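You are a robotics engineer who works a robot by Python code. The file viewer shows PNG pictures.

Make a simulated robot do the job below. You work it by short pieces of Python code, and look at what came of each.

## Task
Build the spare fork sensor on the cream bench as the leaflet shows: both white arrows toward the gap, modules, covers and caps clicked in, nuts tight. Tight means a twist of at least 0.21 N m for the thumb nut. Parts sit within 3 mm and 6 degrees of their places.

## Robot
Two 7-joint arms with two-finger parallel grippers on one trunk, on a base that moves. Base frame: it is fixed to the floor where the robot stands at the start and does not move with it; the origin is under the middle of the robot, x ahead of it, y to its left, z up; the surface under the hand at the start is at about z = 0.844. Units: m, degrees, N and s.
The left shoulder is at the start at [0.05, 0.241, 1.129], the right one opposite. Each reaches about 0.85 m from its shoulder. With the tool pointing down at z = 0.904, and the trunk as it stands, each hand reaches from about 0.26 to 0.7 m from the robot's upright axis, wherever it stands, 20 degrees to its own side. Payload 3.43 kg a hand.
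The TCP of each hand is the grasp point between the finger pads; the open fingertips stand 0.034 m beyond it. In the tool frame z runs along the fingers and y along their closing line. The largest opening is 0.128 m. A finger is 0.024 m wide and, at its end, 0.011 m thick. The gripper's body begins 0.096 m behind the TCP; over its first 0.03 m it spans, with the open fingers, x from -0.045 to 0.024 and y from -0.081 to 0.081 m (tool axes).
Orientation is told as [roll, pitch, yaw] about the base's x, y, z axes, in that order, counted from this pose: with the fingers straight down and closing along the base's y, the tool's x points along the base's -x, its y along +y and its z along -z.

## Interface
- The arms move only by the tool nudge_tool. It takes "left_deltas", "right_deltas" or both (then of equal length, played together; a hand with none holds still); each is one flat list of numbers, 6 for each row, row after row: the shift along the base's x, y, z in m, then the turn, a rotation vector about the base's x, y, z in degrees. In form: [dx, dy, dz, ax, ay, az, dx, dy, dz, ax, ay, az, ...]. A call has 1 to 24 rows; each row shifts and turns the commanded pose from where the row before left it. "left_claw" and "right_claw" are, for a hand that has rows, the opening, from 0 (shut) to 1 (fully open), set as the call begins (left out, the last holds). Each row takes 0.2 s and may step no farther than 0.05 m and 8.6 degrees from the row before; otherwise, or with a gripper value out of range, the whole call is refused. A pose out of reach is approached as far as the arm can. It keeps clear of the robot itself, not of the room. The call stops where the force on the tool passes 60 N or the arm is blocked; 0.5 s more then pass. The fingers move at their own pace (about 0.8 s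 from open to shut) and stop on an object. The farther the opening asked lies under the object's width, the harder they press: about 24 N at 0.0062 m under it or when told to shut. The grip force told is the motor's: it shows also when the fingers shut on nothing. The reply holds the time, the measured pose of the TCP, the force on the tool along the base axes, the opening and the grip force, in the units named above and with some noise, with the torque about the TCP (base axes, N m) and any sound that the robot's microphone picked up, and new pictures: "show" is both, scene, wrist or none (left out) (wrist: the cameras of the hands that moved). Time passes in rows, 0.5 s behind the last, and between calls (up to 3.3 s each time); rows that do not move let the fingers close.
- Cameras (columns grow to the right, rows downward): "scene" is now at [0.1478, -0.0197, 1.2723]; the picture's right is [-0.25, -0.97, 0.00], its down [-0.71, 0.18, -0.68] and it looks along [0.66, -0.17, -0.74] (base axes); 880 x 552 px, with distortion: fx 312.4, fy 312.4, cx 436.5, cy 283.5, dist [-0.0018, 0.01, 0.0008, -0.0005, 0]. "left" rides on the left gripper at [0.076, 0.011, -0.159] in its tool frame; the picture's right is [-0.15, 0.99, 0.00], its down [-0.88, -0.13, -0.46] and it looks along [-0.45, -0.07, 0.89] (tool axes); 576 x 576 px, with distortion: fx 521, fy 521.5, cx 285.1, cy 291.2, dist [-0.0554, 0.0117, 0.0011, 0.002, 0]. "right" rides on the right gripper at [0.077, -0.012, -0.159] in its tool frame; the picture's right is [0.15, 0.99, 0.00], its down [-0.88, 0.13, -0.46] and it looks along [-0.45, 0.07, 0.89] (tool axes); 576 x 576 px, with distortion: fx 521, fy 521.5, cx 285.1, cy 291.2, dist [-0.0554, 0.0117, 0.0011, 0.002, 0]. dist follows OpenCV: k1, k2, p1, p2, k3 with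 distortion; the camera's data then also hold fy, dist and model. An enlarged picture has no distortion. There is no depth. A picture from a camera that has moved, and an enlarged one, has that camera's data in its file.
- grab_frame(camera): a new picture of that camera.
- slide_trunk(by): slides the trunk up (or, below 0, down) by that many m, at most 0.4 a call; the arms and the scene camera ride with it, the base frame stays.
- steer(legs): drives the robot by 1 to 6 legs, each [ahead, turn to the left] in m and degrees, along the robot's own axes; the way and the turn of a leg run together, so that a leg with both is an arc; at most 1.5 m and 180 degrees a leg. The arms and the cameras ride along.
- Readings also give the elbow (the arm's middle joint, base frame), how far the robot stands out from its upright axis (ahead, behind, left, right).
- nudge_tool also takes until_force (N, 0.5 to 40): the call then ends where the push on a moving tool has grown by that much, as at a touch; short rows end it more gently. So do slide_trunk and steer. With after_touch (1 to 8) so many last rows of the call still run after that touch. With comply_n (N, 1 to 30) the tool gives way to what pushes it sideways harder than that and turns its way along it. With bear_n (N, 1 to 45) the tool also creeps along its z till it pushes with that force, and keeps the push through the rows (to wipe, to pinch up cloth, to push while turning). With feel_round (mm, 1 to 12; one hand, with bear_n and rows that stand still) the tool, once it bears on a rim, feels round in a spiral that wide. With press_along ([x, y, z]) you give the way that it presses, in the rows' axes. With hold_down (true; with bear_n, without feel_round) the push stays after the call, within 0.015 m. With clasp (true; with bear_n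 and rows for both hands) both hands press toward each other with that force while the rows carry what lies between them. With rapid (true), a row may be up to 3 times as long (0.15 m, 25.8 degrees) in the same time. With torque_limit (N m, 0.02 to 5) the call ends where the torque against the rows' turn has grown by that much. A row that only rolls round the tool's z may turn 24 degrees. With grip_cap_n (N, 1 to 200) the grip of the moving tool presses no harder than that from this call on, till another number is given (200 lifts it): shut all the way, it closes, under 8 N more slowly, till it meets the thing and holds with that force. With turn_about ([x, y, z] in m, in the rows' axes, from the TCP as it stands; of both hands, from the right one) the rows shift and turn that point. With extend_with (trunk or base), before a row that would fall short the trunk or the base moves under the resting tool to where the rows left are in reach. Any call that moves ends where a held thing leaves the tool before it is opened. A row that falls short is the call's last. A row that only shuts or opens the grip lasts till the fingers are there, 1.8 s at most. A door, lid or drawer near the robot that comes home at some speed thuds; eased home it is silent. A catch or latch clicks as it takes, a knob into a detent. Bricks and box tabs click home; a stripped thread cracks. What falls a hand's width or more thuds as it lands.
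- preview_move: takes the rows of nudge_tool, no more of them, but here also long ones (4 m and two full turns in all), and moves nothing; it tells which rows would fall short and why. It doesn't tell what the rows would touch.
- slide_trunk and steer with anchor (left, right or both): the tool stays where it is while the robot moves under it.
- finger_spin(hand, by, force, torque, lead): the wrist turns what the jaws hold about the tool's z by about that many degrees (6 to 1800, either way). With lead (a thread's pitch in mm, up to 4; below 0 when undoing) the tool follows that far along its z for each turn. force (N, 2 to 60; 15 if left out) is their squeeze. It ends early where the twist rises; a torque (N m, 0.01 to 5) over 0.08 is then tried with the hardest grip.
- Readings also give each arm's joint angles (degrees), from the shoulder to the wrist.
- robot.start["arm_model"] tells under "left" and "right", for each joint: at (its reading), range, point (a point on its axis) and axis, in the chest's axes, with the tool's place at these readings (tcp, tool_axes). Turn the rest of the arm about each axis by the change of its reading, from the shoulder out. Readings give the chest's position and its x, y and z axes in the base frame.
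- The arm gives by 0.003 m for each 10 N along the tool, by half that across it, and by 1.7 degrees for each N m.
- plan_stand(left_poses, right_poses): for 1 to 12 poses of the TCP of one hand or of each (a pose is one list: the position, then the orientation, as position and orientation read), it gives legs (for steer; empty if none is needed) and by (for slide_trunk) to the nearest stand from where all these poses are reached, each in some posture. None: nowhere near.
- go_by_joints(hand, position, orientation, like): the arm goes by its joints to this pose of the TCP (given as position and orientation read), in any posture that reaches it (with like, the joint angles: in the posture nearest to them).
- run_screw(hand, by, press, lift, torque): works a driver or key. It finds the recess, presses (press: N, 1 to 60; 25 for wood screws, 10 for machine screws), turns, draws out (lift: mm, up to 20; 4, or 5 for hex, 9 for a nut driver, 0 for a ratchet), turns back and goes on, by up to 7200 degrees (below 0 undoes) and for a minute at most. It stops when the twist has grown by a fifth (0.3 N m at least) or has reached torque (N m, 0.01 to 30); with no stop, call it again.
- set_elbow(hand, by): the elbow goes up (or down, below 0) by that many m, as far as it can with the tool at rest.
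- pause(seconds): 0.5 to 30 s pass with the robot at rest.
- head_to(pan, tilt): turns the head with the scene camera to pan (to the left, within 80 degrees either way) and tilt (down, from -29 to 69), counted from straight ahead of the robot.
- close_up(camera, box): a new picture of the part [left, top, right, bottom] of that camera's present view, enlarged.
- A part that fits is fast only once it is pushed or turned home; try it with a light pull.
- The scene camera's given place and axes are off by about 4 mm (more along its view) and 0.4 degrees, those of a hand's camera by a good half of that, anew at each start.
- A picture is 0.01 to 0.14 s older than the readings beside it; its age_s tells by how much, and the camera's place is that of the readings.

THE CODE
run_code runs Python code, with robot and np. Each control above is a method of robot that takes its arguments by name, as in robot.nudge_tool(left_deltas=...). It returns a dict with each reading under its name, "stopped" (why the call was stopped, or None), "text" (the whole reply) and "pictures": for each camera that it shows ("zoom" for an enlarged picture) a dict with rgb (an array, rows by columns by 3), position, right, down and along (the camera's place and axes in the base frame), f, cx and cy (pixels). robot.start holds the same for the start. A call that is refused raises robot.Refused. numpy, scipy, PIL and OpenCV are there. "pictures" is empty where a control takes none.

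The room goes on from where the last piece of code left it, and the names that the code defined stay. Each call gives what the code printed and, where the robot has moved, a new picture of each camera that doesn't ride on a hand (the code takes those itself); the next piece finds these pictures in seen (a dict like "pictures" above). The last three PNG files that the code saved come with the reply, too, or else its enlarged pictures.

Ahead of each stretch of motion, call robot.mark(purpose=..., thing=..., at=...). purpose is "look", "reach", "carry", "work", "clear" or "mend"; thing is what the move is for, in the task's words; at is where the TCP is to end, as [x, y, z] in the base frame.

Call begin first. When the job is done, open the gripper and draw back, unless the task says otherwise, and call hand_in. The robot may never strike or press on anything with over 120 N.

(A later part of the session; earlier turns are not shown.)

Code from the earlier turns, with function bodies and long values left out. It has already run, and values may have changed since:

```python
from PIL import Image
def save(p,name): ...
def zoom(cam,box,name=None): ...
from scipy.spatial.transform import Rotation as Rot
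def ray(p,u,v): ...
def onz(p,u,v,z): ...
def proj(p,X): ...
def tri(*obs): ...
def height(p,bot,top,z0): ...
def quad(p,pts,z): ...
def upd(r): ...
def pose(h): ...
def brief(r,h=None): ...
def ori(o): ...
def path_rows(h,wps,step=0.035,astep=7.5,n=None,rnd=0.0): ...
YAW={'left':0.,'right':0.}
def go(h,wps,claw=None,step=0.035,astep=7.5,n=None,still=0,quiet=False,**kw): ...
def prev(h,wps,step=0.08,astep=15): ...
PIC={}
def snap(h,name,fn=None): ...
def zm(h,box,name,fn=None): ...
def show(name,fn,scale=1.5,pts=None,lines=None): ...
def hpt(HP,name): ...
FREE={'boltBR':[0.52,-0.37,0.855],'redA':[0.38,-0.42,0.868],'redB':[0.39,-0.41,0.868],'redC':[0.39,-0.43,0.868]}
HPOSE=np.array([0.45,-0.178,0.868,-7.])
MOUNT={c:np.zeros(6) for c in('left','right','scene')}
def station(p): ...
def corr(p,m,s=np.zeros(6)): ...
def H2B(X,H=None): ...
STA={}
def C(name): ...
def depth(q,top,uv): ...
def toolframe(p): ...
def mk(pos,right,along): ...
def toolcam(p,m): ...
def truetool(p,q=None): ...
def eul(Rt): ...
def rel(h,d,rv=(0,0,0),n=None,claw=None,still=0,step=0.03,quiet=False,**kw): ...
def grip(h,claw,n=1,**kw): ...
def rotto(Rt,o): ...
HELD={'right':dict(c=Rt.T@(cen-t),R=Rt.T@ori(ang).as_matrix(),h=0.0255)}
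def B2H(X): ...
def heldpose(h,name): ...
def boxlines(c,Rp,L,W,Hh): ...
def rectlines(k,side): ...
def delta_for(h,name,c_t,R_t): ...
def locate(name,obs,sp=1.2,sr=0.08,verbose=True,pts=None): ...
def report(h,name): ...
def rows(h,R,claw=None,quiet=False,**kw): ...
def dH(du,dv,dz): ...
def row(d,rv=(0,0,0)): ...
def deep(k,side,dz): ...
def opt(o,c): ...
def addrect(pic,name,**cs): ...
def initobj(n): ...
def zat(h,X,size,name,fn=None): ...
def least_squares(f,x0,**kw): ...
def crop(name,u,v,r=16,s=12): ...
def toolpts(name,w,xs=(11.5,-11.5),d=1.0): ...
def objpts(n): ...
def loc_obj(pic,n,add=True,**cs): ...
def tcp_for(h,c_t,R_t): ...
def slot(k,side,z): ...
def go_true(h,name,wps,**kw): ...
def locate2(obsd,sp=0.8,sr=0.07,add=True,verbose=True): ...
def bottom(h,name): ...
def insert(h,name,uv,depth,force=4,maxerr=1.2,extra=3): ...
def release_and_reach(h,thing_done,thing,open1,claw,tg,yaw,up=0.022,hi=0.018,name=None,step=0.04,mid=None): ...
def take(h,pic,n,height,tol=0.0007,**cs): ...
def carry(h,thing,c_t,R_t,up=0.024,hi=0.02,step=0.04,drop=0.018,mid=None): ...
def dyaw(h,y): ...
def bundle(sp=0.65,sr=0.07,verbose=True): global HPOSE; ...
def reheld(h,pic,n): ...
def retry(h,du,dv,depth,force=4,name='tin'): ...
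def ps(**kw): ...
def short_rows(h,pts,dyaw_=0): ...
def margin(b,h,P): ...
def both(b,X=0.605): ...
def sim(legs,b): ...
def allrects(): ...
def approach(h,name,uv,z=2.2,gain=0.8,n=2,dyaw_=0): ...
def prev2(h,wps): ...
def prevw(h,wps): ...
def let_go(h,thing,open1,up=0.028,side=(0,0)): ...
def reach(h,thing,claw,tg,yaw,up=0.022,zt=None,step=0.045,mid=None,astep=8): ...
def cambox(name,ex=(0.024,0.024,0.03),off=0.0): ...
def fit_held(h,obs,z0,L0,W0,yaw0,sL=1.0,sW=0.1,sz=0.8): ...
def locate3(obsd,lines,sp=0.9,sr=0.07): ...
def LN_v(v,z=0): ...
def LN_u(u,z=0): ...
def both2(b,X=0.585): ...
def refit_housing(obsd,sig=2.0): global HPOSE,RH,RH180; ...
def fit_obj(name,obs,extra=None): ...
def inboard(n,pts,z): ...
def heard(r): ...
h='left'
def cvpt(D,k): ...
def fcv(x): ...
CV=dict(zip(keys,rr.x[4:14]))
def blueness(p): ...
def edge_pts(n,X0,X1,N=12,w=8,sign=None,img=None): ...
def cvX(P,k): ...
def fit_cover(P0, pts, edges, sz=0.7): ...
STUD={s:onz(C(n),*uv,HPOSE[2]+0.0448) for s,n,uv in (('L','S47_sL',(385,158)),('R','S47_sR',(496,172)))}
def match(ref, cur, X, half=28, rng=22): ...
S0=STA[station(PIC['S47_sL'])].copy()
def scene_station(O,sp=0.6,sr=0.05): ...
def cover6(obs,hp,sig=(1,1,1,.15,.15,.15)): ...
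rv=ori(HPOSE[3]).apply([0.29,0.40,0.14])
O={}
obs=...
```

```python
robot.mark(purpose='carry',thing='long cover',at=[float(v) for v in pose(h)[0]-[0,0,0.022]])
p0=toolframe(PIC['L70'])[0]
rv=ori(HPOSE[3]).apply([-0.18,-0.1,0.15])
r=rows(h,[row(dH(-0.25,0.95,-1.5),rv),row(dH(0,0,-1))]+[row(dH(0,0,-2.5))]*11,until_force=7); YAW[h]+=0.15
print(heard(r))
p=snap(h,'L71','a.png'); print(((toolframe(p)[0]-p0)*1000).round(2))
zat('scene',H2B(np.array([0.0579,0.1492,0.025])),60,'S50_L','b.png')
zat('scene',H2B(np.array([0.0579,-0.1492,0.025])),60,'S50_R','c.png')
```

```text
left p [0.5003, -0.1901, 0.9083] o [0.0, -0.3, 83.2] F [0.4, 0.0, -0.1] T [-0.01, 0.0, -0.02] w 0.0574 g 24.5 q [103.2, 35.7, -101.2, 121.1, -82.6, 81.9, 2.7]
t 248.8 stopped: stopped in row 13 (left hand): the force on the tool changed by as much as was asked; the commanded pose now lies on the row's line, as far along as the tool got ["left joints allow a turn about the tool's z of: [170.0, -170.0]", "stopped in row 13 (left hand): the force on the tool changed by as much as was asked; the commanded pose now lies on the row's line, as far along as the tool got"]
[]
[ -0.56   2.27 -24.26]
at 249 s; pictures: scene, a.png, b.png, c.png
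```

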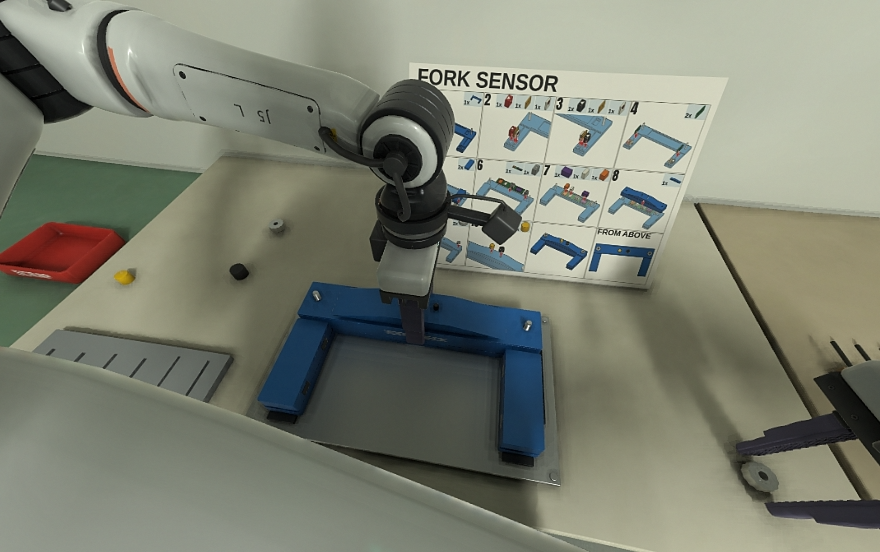

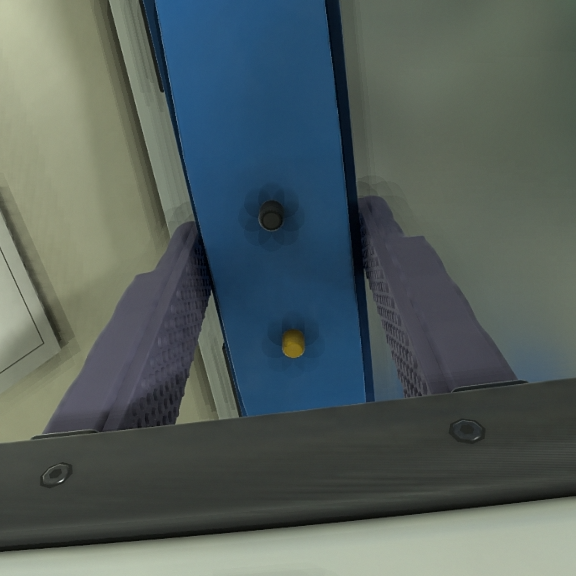

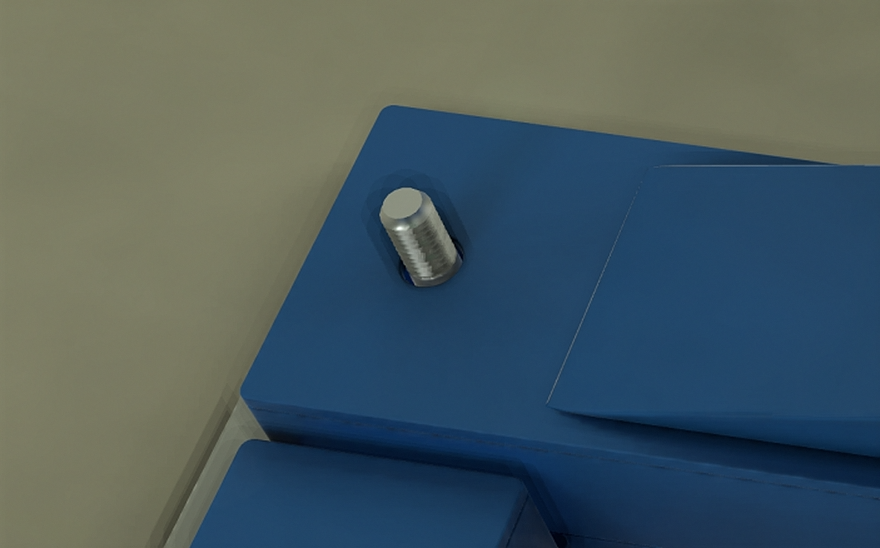

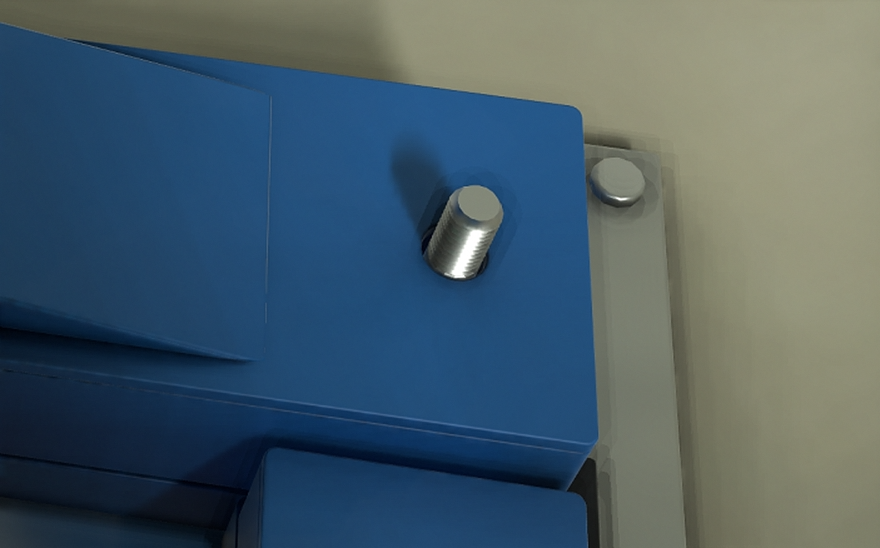

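```python
STA[station(PIC['S50_L'])]=STA[station(PIC['S48_L'])].copy()
obs={'S50_L':{'top.f.r':(385,104),'top.f.l':(238,394),'rb.f.l':(547,404),'rb.f.r':(650,167)},
     'S50_R':{'top.n.r':(582,107),'top.n.l':(598,445),'rb.n.l':(264,360),'rb.n.r':(271,96)}}
o=cover6(obs,'L71')
zat('scene',H2B(np.array([0.029,0.08,0.0])),46,'S50_jL','a.png')
zat('scene',H2B(np.array([0.029,-0.08,0.0])),46,'S50_jR','b.png')
zm('scene',[598,170,700,236],'S50_leaf8','c.png')
```

```text
corr [-0.17 -0.89  2.24 -0.04  0.04 -0.  ] res [ 0.1 -1.  -0.1  0.2  0.6  1.1  0.1 -0.3 -0.7  0.1  0.1 -0.3 -0.1  0.6 -0.2 -0.3]
L hole minus stud tip: hand [ -0.28   0.33 -16.49] fit [ -0.33  -0.58 -14.37]
R hole minus stud tip: hand [  0.97   0.9  -17.29] fit [  0.91  -0.01 -14.93]
rot in H [-0.04 -0.11  0.28]
at 249 s; pictures: a.png, b.png, c.png
```

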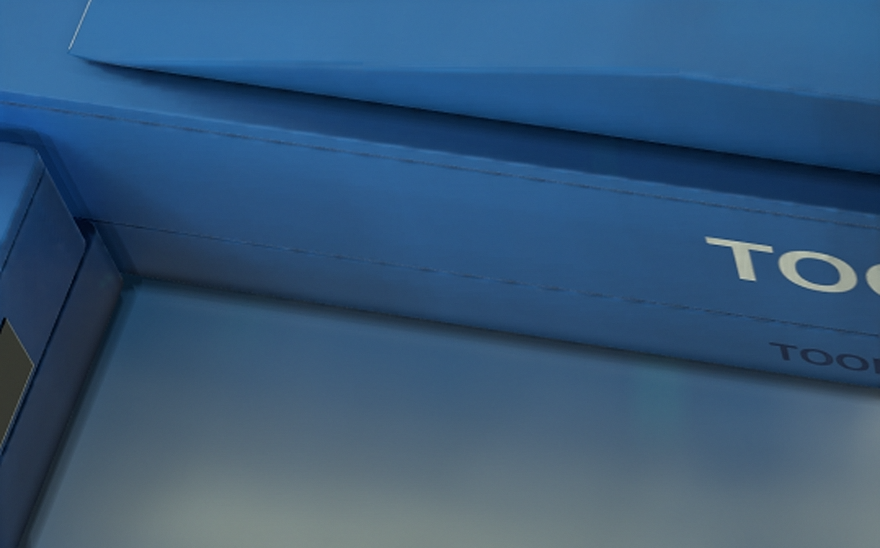

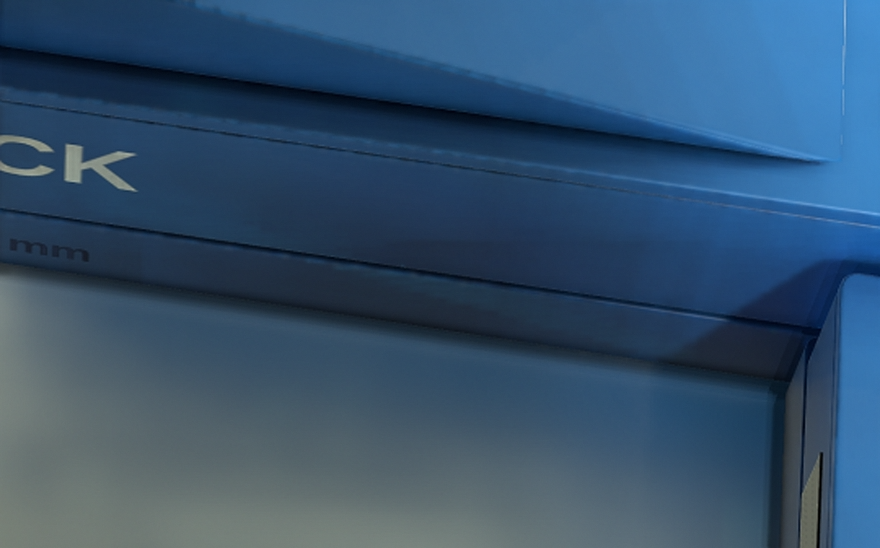

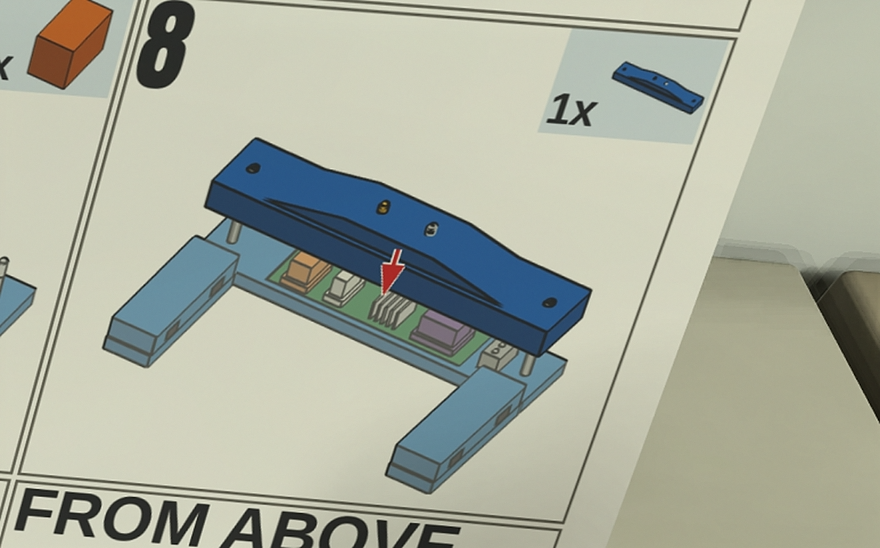

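```python
robot.mark(purpose='work',thing='long cover',at=[float(v) for v in pose(h)[0]])
r=rows(h,[row(dH(-0.3,0.2,0),[0,0,-0.2])]+[row(dH(0,0,-2.5))]*5,until_force=17); YAW[h]-=0.2
print(heard(r))
zat('scene',H2B(np.array([0.029,0.08,0.0])),46,'S51_jL','a.png')
zat('scene',H2B(np.array([0.029,-0.08,0.0])),46,'S51_jR','b.png')
snap(h,'L72','c.png')
```

```text
left p [0.4994, -0.1906, 0.9087] o [0.0, -0.3, 83.2] F [-0.5, 0.1, 1.4] T [0.01, -0.06, -0.06] w 0.0574 g 23.7 q [103.0, 35.8, -101.1, 121.3, -82.6, 82.0, 2.9]
t 250.3 stopped: stopped in row 5 (left hand): the force on the tool changed by as much as was asked; the commanded pose now lies on the row's line, as far along as the tool got ["left joints allow a turn about the tool's z of: [170.0, -170.0]", "stopped in row 5 (left hand): the force on the tool changed by as much as was asked; the commanded pose now lies on the row's line, as far along as the tool got"]
[]
at 250 s; pictures: scene, a.png, b.png, c.png
```

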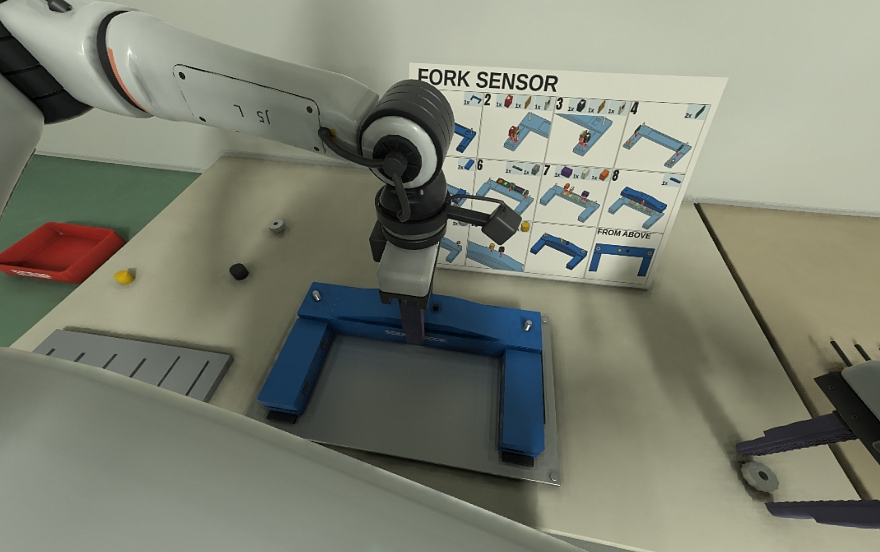

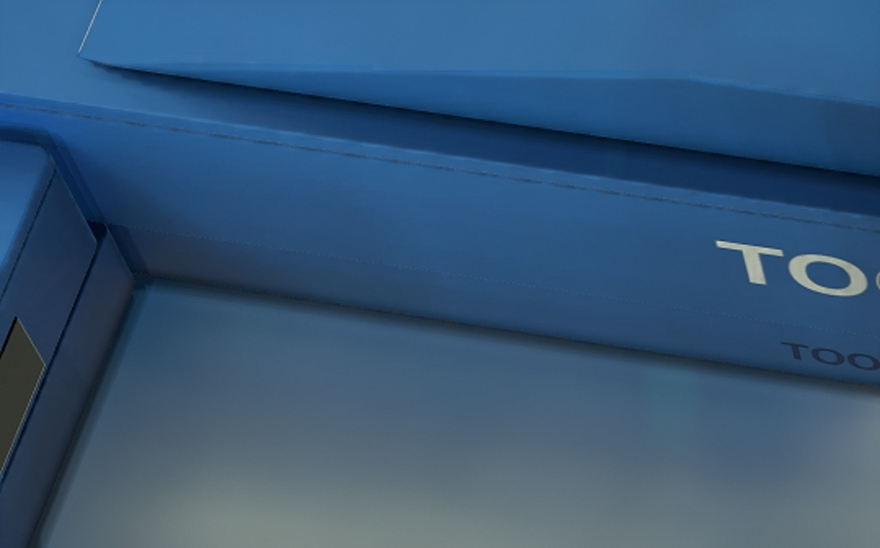

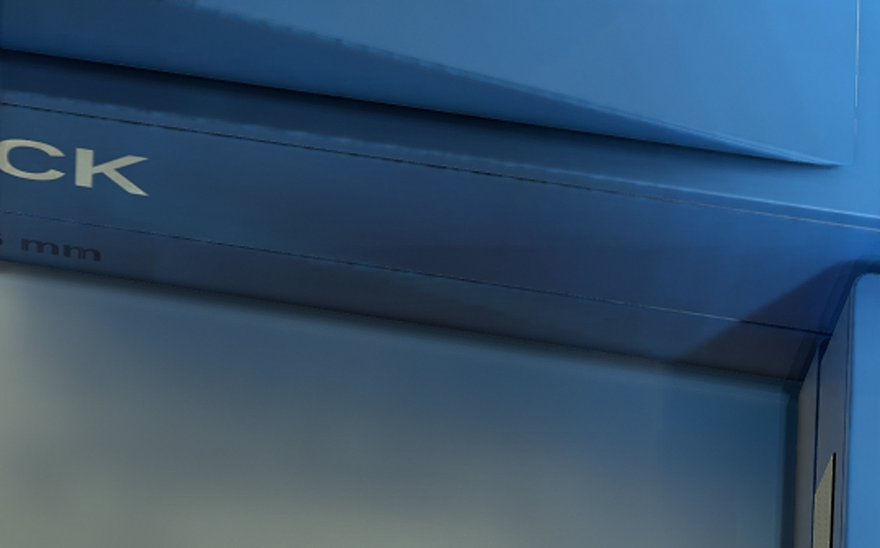

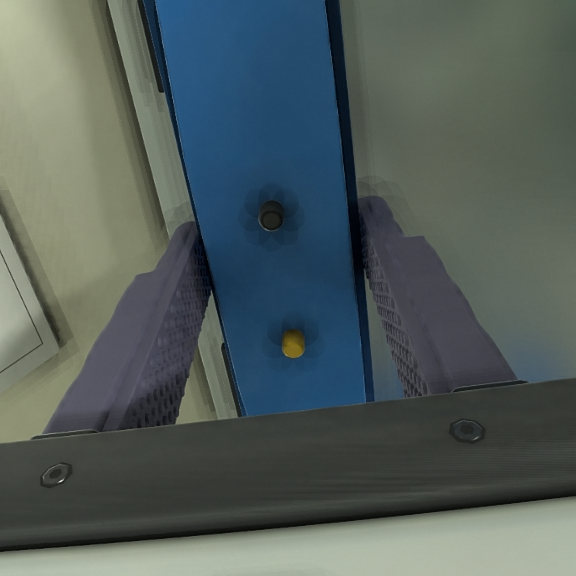

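```python
f12=lambda u,v:((u+.5)/1.2-.5,(v+.5)/1.2-.5)
X=tri((C('L33_nut'),*f12(358,505)),(C('L32_nut'),*f12(324,344)),(C('L60_nut'),481,322),(C('L68_nut'),291,329),(C('S46_cover'),745,228)); print(X); FREE['nutL']=X[0]
print(onz(C('R52_z'),291,356,X[0][2]),[np.linalg.norm(onz(C('R52_z'),*a,X[0][2])-onz(C('R52_z'),*b,X[0][2])) for a,b in (((160,351),(422,360)),((250,356),(332,358)),((219,354),(363,358)))])
print(truetool(PIC['R52_z'])[0])
show('L32_capK','a.png',1); show('L32_capY','b.png',1)
zat('scene',np.array([0.60,0.135,0.85]),24,'S52_capK'); zat('scene',np.array([0.58,0.325,0.85]),30,'S52_capY')
Image.fromarray(np.vstack([PIC['S52_capK']['rgb'],PIC['S52_capY']['rgb']])).save('c.png'); print(PIC['S52_capK']['rgb'].shape)
```

```text
(array([0.7113, 0.1047, 0.8564]), [1.62, 1.34, 0.81, 0.44, 0.83])
[ 0.326  -0.5863  0.8564] [np.float64(0.027753748841321046), np.float64(0.008686735418085892), np.float64(0.01525233434544623)]
[ 0.3241 -0.5882  0.8848]
(548, 880, 3)
at 250 s; pictures: a.png, b.png, c.png
```

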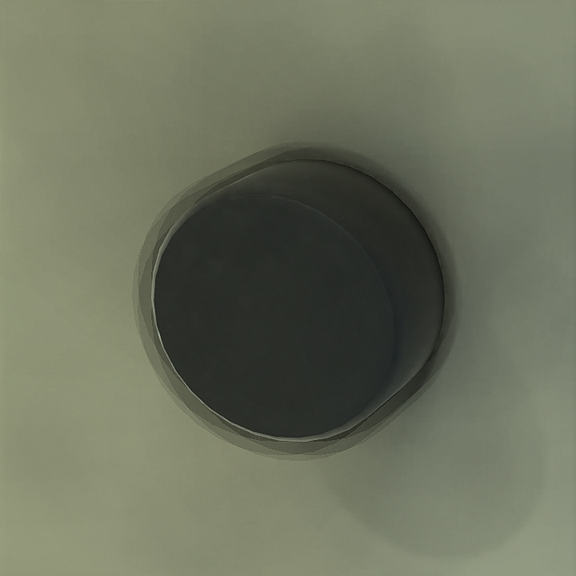

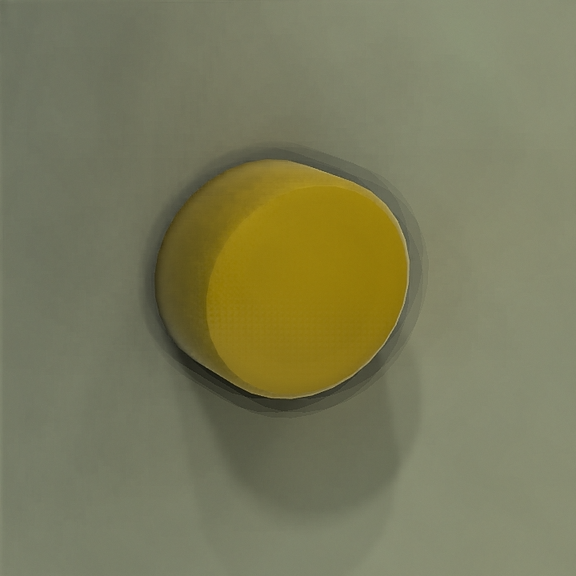

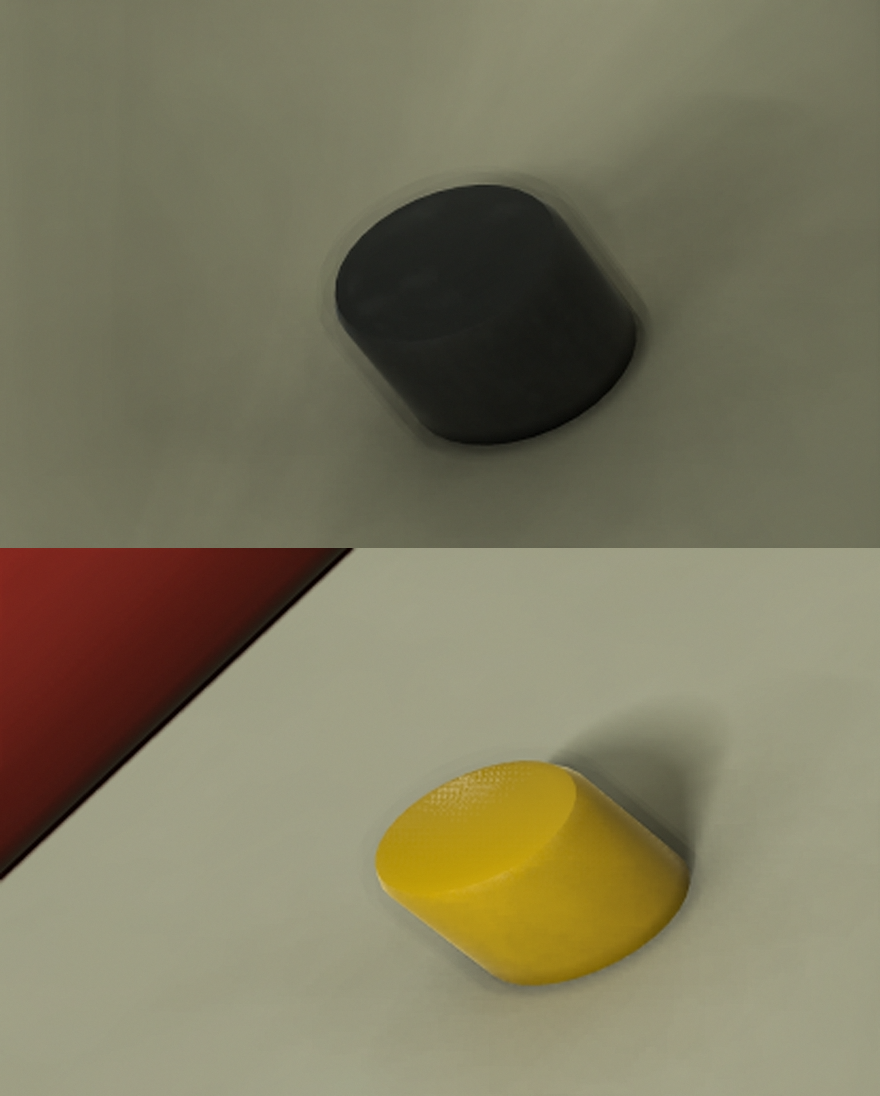

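```python
for k,o in (('capK',((C('L32_capK'),276,316),(C('S52_capK'),446,264))),('capY',((C('L32_capY'),308,292),(C('S52_capY'),476,281)))):
    X=tri(*o); print(k,X); FREE[k]=X[0]
h='left'
let_go(h,'long cover',0.54,up=0.05)
snap(h,'L73','b.png'); zm(h,[216,110,376,330],'L73_posts')
tg=np.r_[FREE['nutL'][:2],0.8845]
robot.mark(purpose='reach',thing='thumb nut',at=[float(v) for v in tg])
w=[([0.54,-0.125,0.968],82),([0.62,-0.01,0.955],80),([0.70,0.09,0.925],78),(tg+[0,0,0.018],78),(tg,78)]
go_true(h,'L73',w,claw=0.34,step=0.045,still=1)
snap(h,'L74','a.png'); zm(h,[225,180,345,300],'L74_z','c.png')
```

```text
capK (array([0.5972, 0.1297, 0.8566]), [0.67, 0.67])
capY (array([0.5778, 0.3161, 0.8535]), [0.65, 0.65])
left p [0.7136, 0.1057, 0.8842] o [0.3, -0.1, 78.3] F [-0.1, -1.6, 0.7] T [0.0, 0.0, 0.04] w 0.0438 g 0.2 q [97.0, 66.3, -101.9, 82.2, -86.4, 85.4, -70.6]
t 254.6 stopped: None ["left joints allow a turn about the tool's z of: [100.0, -240.0]"]
at 255 s; pictures: scene, b.png, a.png, c.png
```

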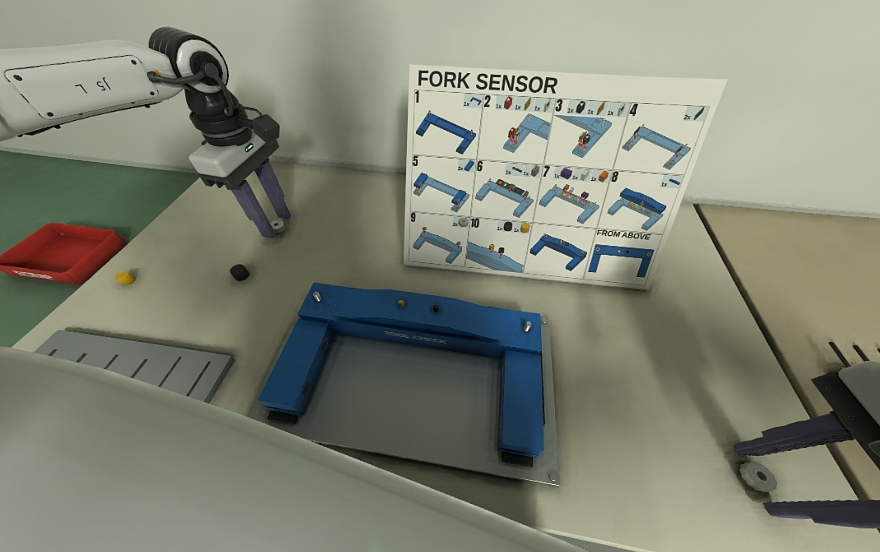

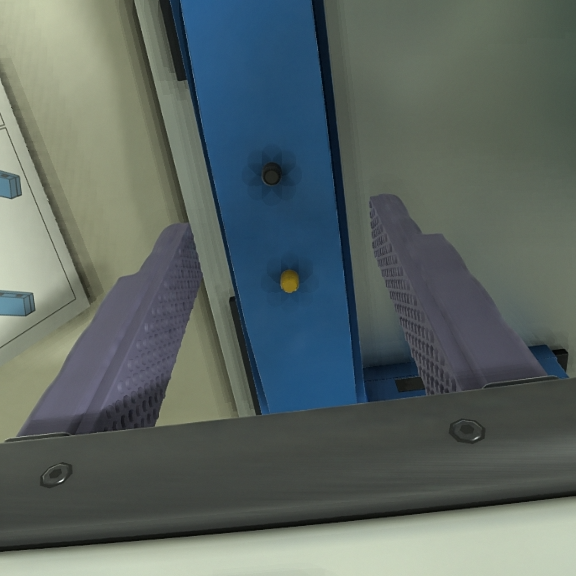

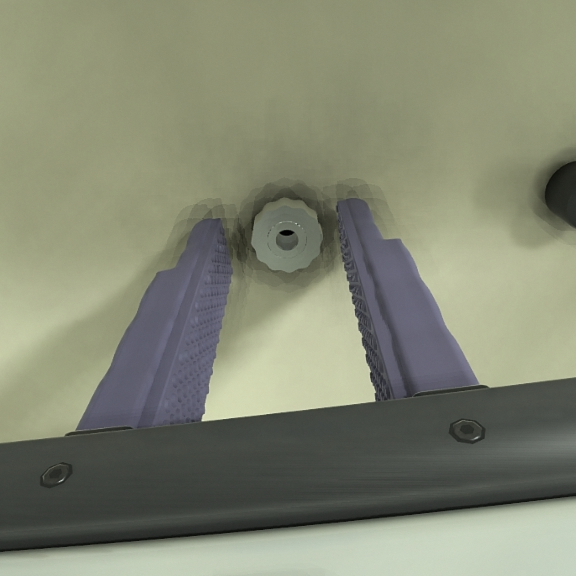

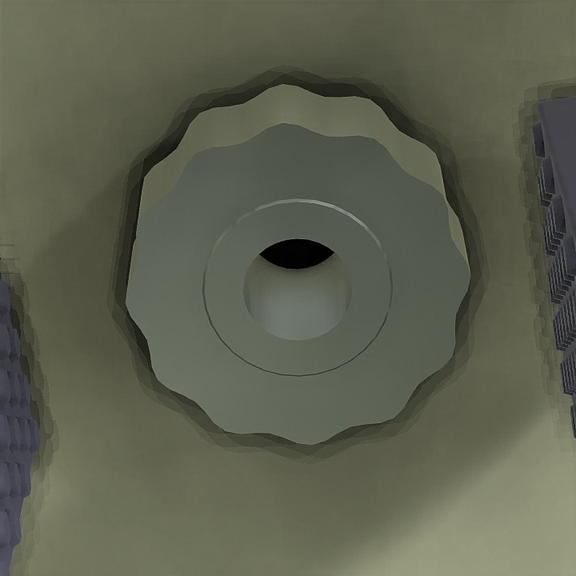

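```python
LOB={'L74_z':[(287,124),(369,135),(438,189),(470,274),(455,361),(396,425),(311,445),(225,432),(157,382),(125,299),(139,215),(197,152)],
'R52_z':[(296,231),(360,252),(406,297),(422,360),(402,421),(353,462),(287,475),(222,458),(175,412),(160,351),(180,290),(230,246)]}
def circ(n,U,z):
    P=np.array([onz(C(n),*u,z) for u in U]); A=np.c_[2*P[:,:2],np.ones(len(P))]; s=np.linalg.lstsq(A,(P[:,:2]**2).sum(1),rcond=None)[0]
    r=np.sqrt(s[2]+s[:2]@s[:2]); return np.r_[s[:2],z],r,np.degrees(np.arctan2(*(P[:,1::-1]-s[1::-1]).T))
for n,U in LOB.items():
    t,Rt=truetool(PIC[n])
    for z in (0.8554,0.8564,0.8574):
        c,r,a=circ(n,U,z); print(n,z,'dia',round(2000*r,2),'in tool',(Rt.T@(c-t)*1000).round(2),'lobe phase',np.round(np.degrees(np.angle(np.exp(1j*np.radians(12*(a-eul(Rt)[2]))).mean()))/12,1))
    print(t,eul(Rt).round(2))
# height from the bore's lower rim
n='L74_z'; c,r,_=circ(n,[(298,238),(244,289),(352,289),(298,340)],0.8564); print('bore',2000*r)
for H in (0.014,0.015,0.016,0.017):
    print(H,[round(1000*np.linalg.norm((onz(C(n),*u,0.8564-H)-c)[:2]),2) for u in ((259,254),(297,269),(335,253))])
for n,U in (('L68_nut',[(252,182),(345,202),(419,254),(465,334),(328,467),(241,450),(164,400),(118,326),(121,256),(169,199)]),('L33_nut',[f12(*u) for u in ((372,317),(461,339),(522,407),(536,500),(505,591),(436,661),(343,686),(254,665),(195,599),(180,504),(208,415),(281,344))])):
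    c,r,a=circ(n,U,0.8564); print(n,round(2000*r,2),c)
```

```text
L74_z 0.8554 dia 28.0 in tool [ 0.97  1.74 27.7 ] lobe phase -3.8
L74_z 0.8564 dia 27.85 in tool [ 1.37  1.79 26.7 ] lobe phase -3.8
L74_z 0.8574 dia 27.7 in tool [ 1.77  1.84 25.7 ] lobe phase -3.8
[0.7131 0.1047 0.8831] [ 0.29 -0.04 78.32]
R52_z 0.8554 dia 27.93 in tool [ 1.25  2.   29.43] lobe phase 6.3
R52_z 0.8564 dia 27.78 in tool [ 1.65  1.94 28.43] lobe phase 6.3
R52_z 0.8574 dia 27.63 in tool [ 2.06  1.88 27.43] lobe phase 6.3
[ 0.3241 -0.5882  0.8848] [ -0.09  -0.04 -90.46]
bore 8.665880077054434
0.014 [np.float64(3.99), np.float64(3.79), np.float64(4.04)]
0.015 [np.float64(4.24), np.float64(4.19), np.float64(4.3)]
0.016 [np.float64(4.51), np.float64(4.59), np.float64(4.58)]
0.017 [np.float64(4.8), np.float64(4.98), np.float64(4.87)]
L68_nut 27.63 [0.7107 0.1051 0.8564]
L33_nut 28.0 [0.7111 0.1062 0.8564]
at 255 s; pictures: none, as the robot has not moved
```

```python
h='right'
t,Rt=truetool(PIC['R52_z']); d=Rt@np.array([0.00105,0.0020,0.0064])
robot.mark(purpose='reach',thing='thumb nut',at=[float(v) for v in pose(h)[0]+d])
rel(h,d,n=2,still=1,claw=0.27)
zm(h,[225,185,345,305],'R75_z','a.png')
```

```text
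right p [0.3277, -0.5869, 0.8787] o [0.0, -0.1, -90.5] F [0.0, 0.0, 0.0] T [0.0, 0.01, -0.03] w 0.0352 g 0.2 q [115.3, 81.4, -120.7, 137.2, -91.7, 83.6, -50.4]
t 255.5 stopped: None ["right joints allow a turn about the tool's z of: [220.0, -120.0]"]
at 255 s; pictures: scene, a.png
```

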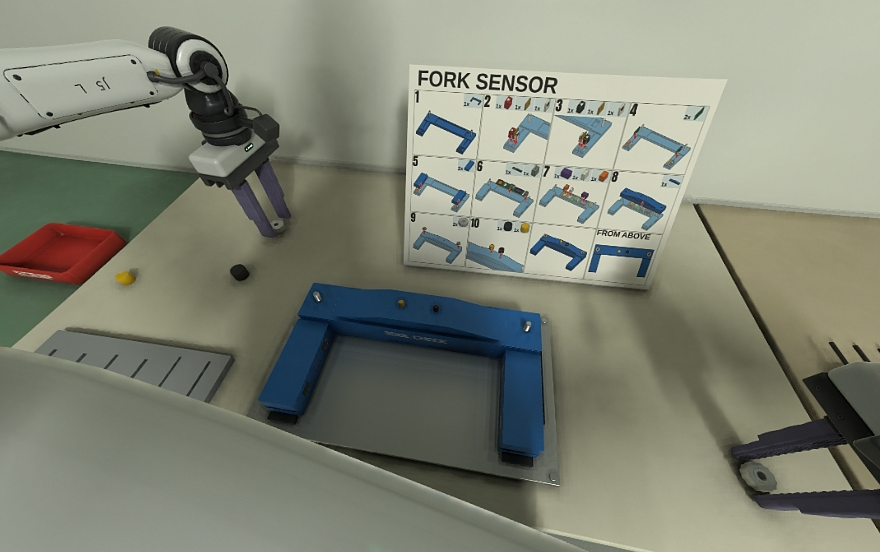

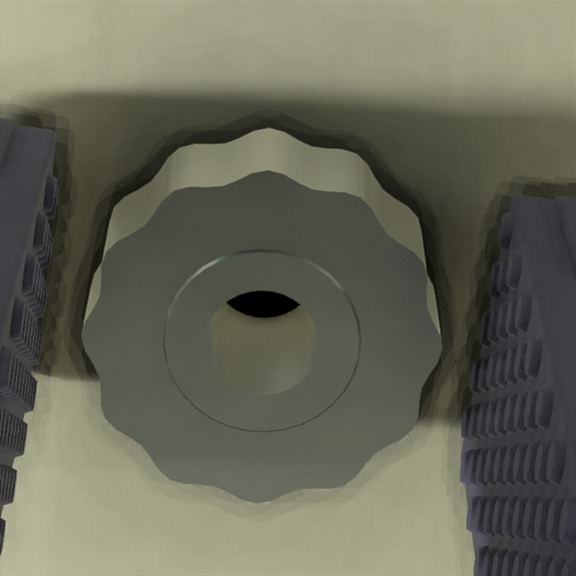

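```python
from scipy.optimize import brentq
def nut_in_tool(n,U,D=0.028,z0=0.855):
    z=brentq(lambda z:2*circ(n,U,z)[1]-D,z0-0.03,z0+0.03); c,r,a=circ(n,U,z); t,Rt=truetool(PIC[n]); q=Rt.T@(c-t)
    print(n,'centre',c.round(4),'in tool',(q*1000).round(2)); return q,Rt
q,Rt=nut_in_tool('R75_z',[(269,170),(357,196),(421,260),(442,345),(415,428),(347,486),(259,503),(171,482),(104,419),(82,334),(110,249),(178,191)])
if abs(q[0])>0.0007 : rel(h,Rt@np.array([q[0]*0.85,q[1]*0.85,0]),n=1,still=1)
grip(h,0)
zm(h,[225,185,345,305],'R76_z','a.png')
```

```text
R75_z centre [ 0.3261 -0.5877  0.8555] in tool [ 0.52 -0.2  23.36]
right p [0.3277, -0.587, 0.8785] o [0.0, -0.1, -90.5] F [-0.1, 0.5, -0.6] T [-0.03, 0.0, 0.01] w 0.0269 g 24.3 q [115.3, 81.5, -120.7, 137.2, -91.8, 83.5, -50.4]
t 256.2 stopped: None ["right joints allow a turn about the tool's z of: [220.0, -120.0]"]
at 256 s; pictures: scene, a.png
```

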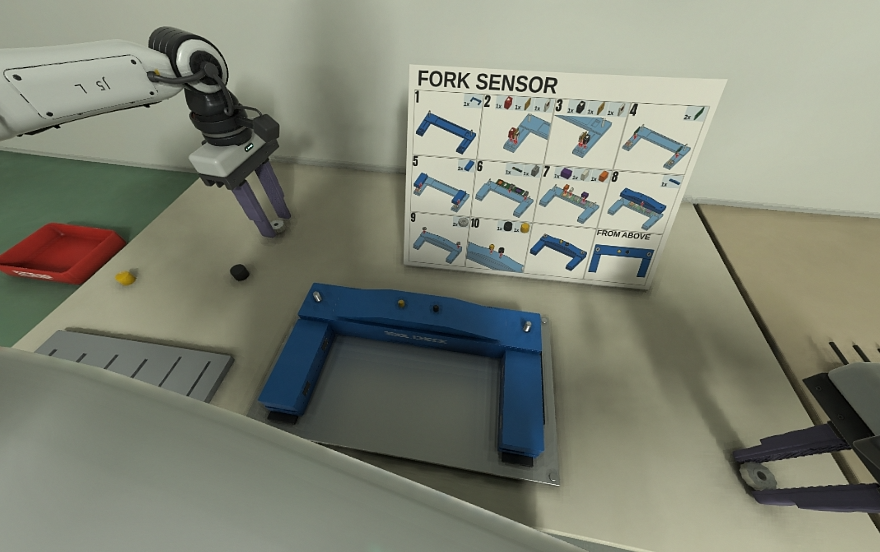

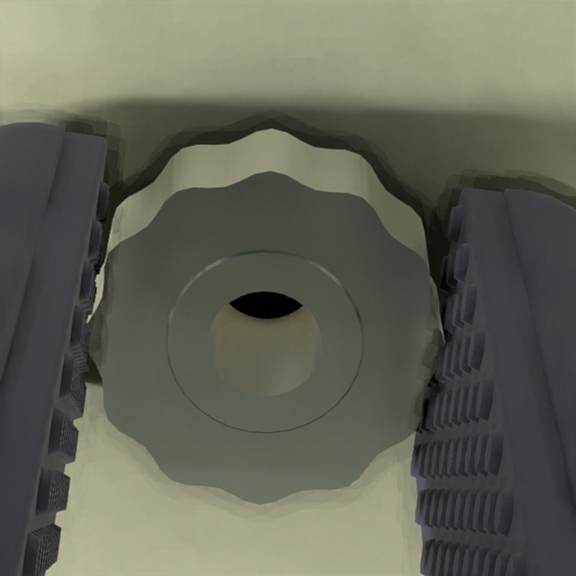

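```python
HELD['right']=dict(c=np.array([0.00048,0.00005,0.02336]),R=truetool(PIC['R76_z'])[1].T@ori(-90.5).as_matrix(),h=0.0153)
zat('scene',H2B(np.array([0.0579,0.140,0.035])),44,'S53_L','a.png')
zat('scene',H2B(np.array([0.0579,-0.140,0.035])),48,'S53_R','b.png')
zat('scene',H2B(np.array([0.0579,0,0.05])),46,'S53_M','c.png')
```

```text
at 256 s; pictures: a.png, b.png, c.png
```

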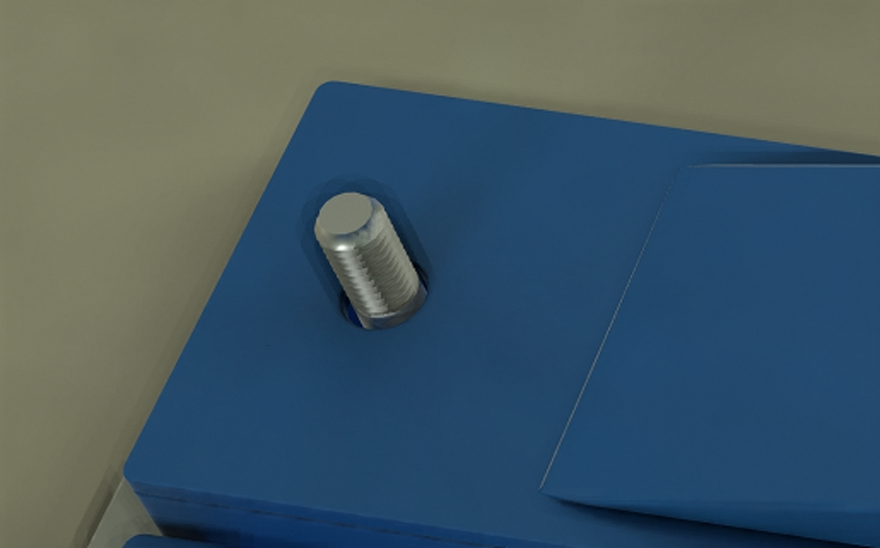

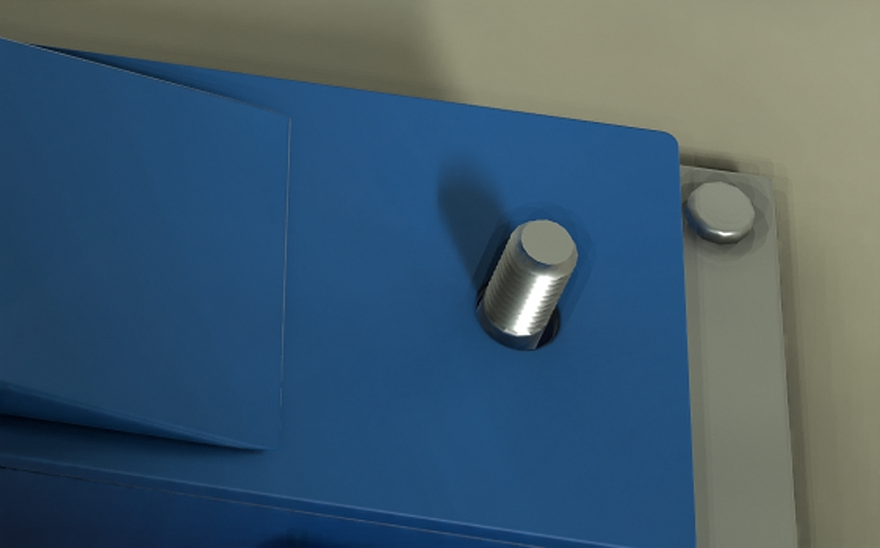

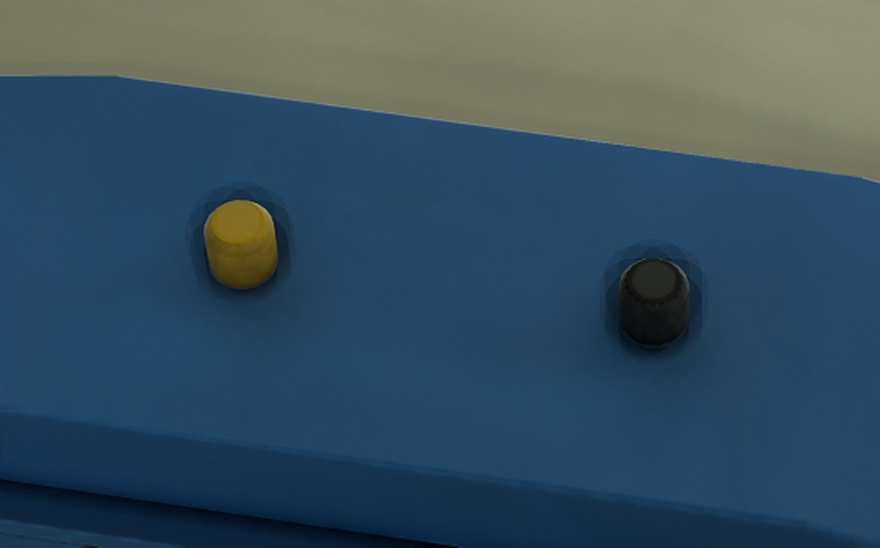

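```python
FREE['sL']=STUD['L']; FREE['sR']=STUD['R']; FREE['bBR']=onz(C('S47_sR'),706,132,FREE['boltBR'][2])
STA[station(PIC['S53_L'])]=S0.copy()
scene_station({'S53_L':{'sL':(345,213.5)},'S53_R':{'sR':(547,242),'bBR':(722,205)}},sp=1,sr=0.1)
obs={'S53_L':{'top.f.r':(323,79),'top.f.l':(120,478),'rb.f.l':(540,490),'rb.f.r':(683,165)},
     'S53_R':{'top.n.r':(678,133),'rb.n.l':(281,451),'rb.n.r':(291,117)},'S53_M':{'post.f':(238,222),'post.n':(655,279)}}
f=lambda x:np.r_[np.concatenate([(proj(C(n),cvX(x,k))[0]-uv)/1.5 for n,o in obs.items() for k,uv in o.items()]),(x[2]-891.8)/0.3]
rr=least_squares(f,np.r_[499.6,-189,891.8,83],loss='soft_l1'); CVS=rr.x; print(CVS.round(2),(B2H(CVS[:3]/1000)*1000).round(2),CVS[3]-HPOSE[3],(rr.fun*1.5).round(1))
for n,o in obs.items():
    for k,uv in o.items(): FREE['c_'+k]=onz(C(n),*uv,cvX(CVS,k)[2]); print(k,(B2H(FREE['c_'+k])*1000).round(2))
h='right'
ct=STUD['R']+[0,0,0.0153+0.006]; tg,e=tcp_for(h,ct,ori(-97).as_matrix()); e[:2]=0; print(tg,e)
snap(h,'_tmp'); p0=pose(h)[0]
robot.mark(purpose='carry',thing='thumb nut',at=[float(v) for v in tg-[0,0,0.008]])
w=[(p0+[0,0,0.025],None),([0.35,-0.55,0.94],[0,0,-91]),(tg+[-0.012,-0.02,0.016],list(e)),(tg+[0,0,0.006],list(e)),(tg,list(e))]
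go_true(h,'_tmp',w,still=1,step=0.042)
snap(h,'R77','a.png'); zm(h,[195,90,375,270],'R77_z','b.png')
```

```text
scene station [-0.22  1.24  0.33 -0.02  0.06 -0.04] [-0.   0.   0.1 -0.9 -0.1  0.9]
[ 498.4  -189.35  892.03   82.96] [56.71 -0.45 30.52] 89.93449504521243 [-0.4 -2.1 -0.1 -2.7  1.1  3.2 -1.1  1.1  0.1 -0.1 -2.2 -0.6 -1.1 -0.2  1.7  0.2  1.9  2.1  1.1]
top.f.r [ 85.35 168.14  30.52]
top.f.l [ 27.83 168.22  30.52]
rb.f.l [ 34.09 121.07  30.52]
rb.f.r [ 80.16 120.67  30.52]
top.n.r [  85.26 -169.26   30.52]
rb.n.l [  33.39 -121.9    30.52]
rb.n.r [  79.7  -121.83   30.52]
post.f [56.73 23.82 55.36]
post.n [ 56.93 -24.27  55.36]
[ 0.4815 -0.3378  0.951 ] [  0.       0.     -97.0781]
right p [0.4814, -0.3341, 0.9502] o [0.0, 0.0, -97.0] F [1.1, -1.0, -0.8] T [-0.03, -0.01, 0.02] w 0.0269 g 23.9 q [114.4, 18.1, -105.7, 106.9, -69.7, 76.5, -15.4]
t 258.8 stopped: None ["right joints allow a turn about the tool's z of: [220.0, -160.0]"]
at 259 s; pictures: scene, a.png, b.png
```

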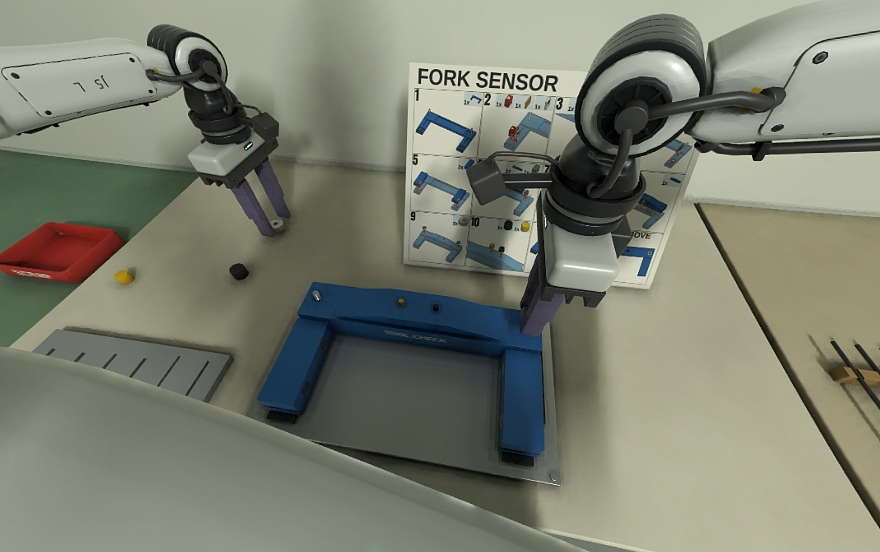

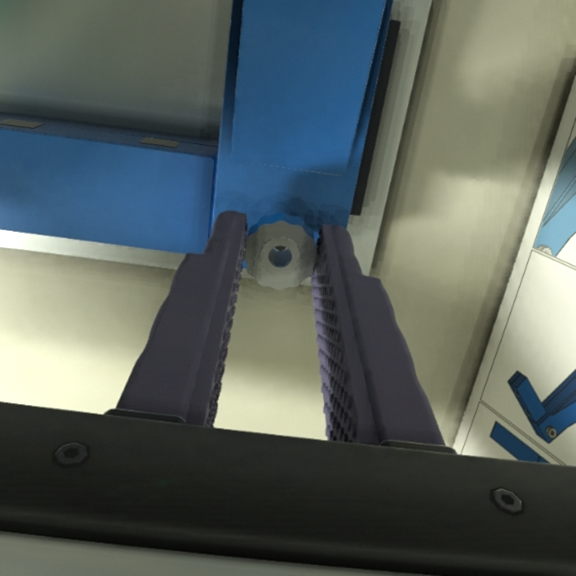

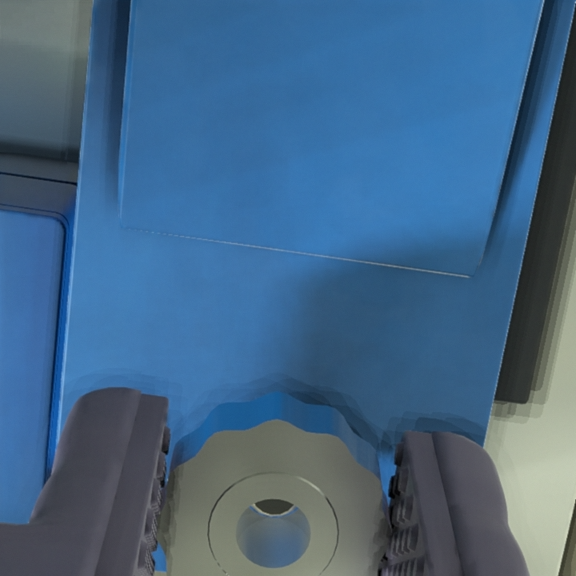

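```python
zm(h,[215,120,311,216],'R77_l','a.png'); zm(h,[290,125,386,221],'R77_r','b.png'); zm(h,[232,208,328,304],'R77_n','c.png')
locate2({'R77_z':{'c_rb.n.l':(120,227),'c_rb.n.r':(478,277)}},sp=1.0,add=False)
report(h,'R77_z'); print((B2H(STUD['R'])*1000).round(2))
for n,k in (('R77_l','c_rb.n.l'),('R77_r','c_rb.n.r')): print(proj(C(n),FREE[k]))
```

```text
station [-0.6   0.56 -1.4   0.01  0.01 -0.02] res px [ 0.4 -0.3 -0.5  0.2]
tool [ 0.4807 -0.3355  0.9483] [ -0.06   0.03 -97.15] | bottom in H [  56.88 -147.18   48.18] rot in H [ -0.04   0.12 -90.1 ]
[  58.   -149.43   44.8 ]
[[105.1233 241.9364]]
[[326.4227 306.3916]]
at 259 s; pictures: a.png, b.png, c.png
```

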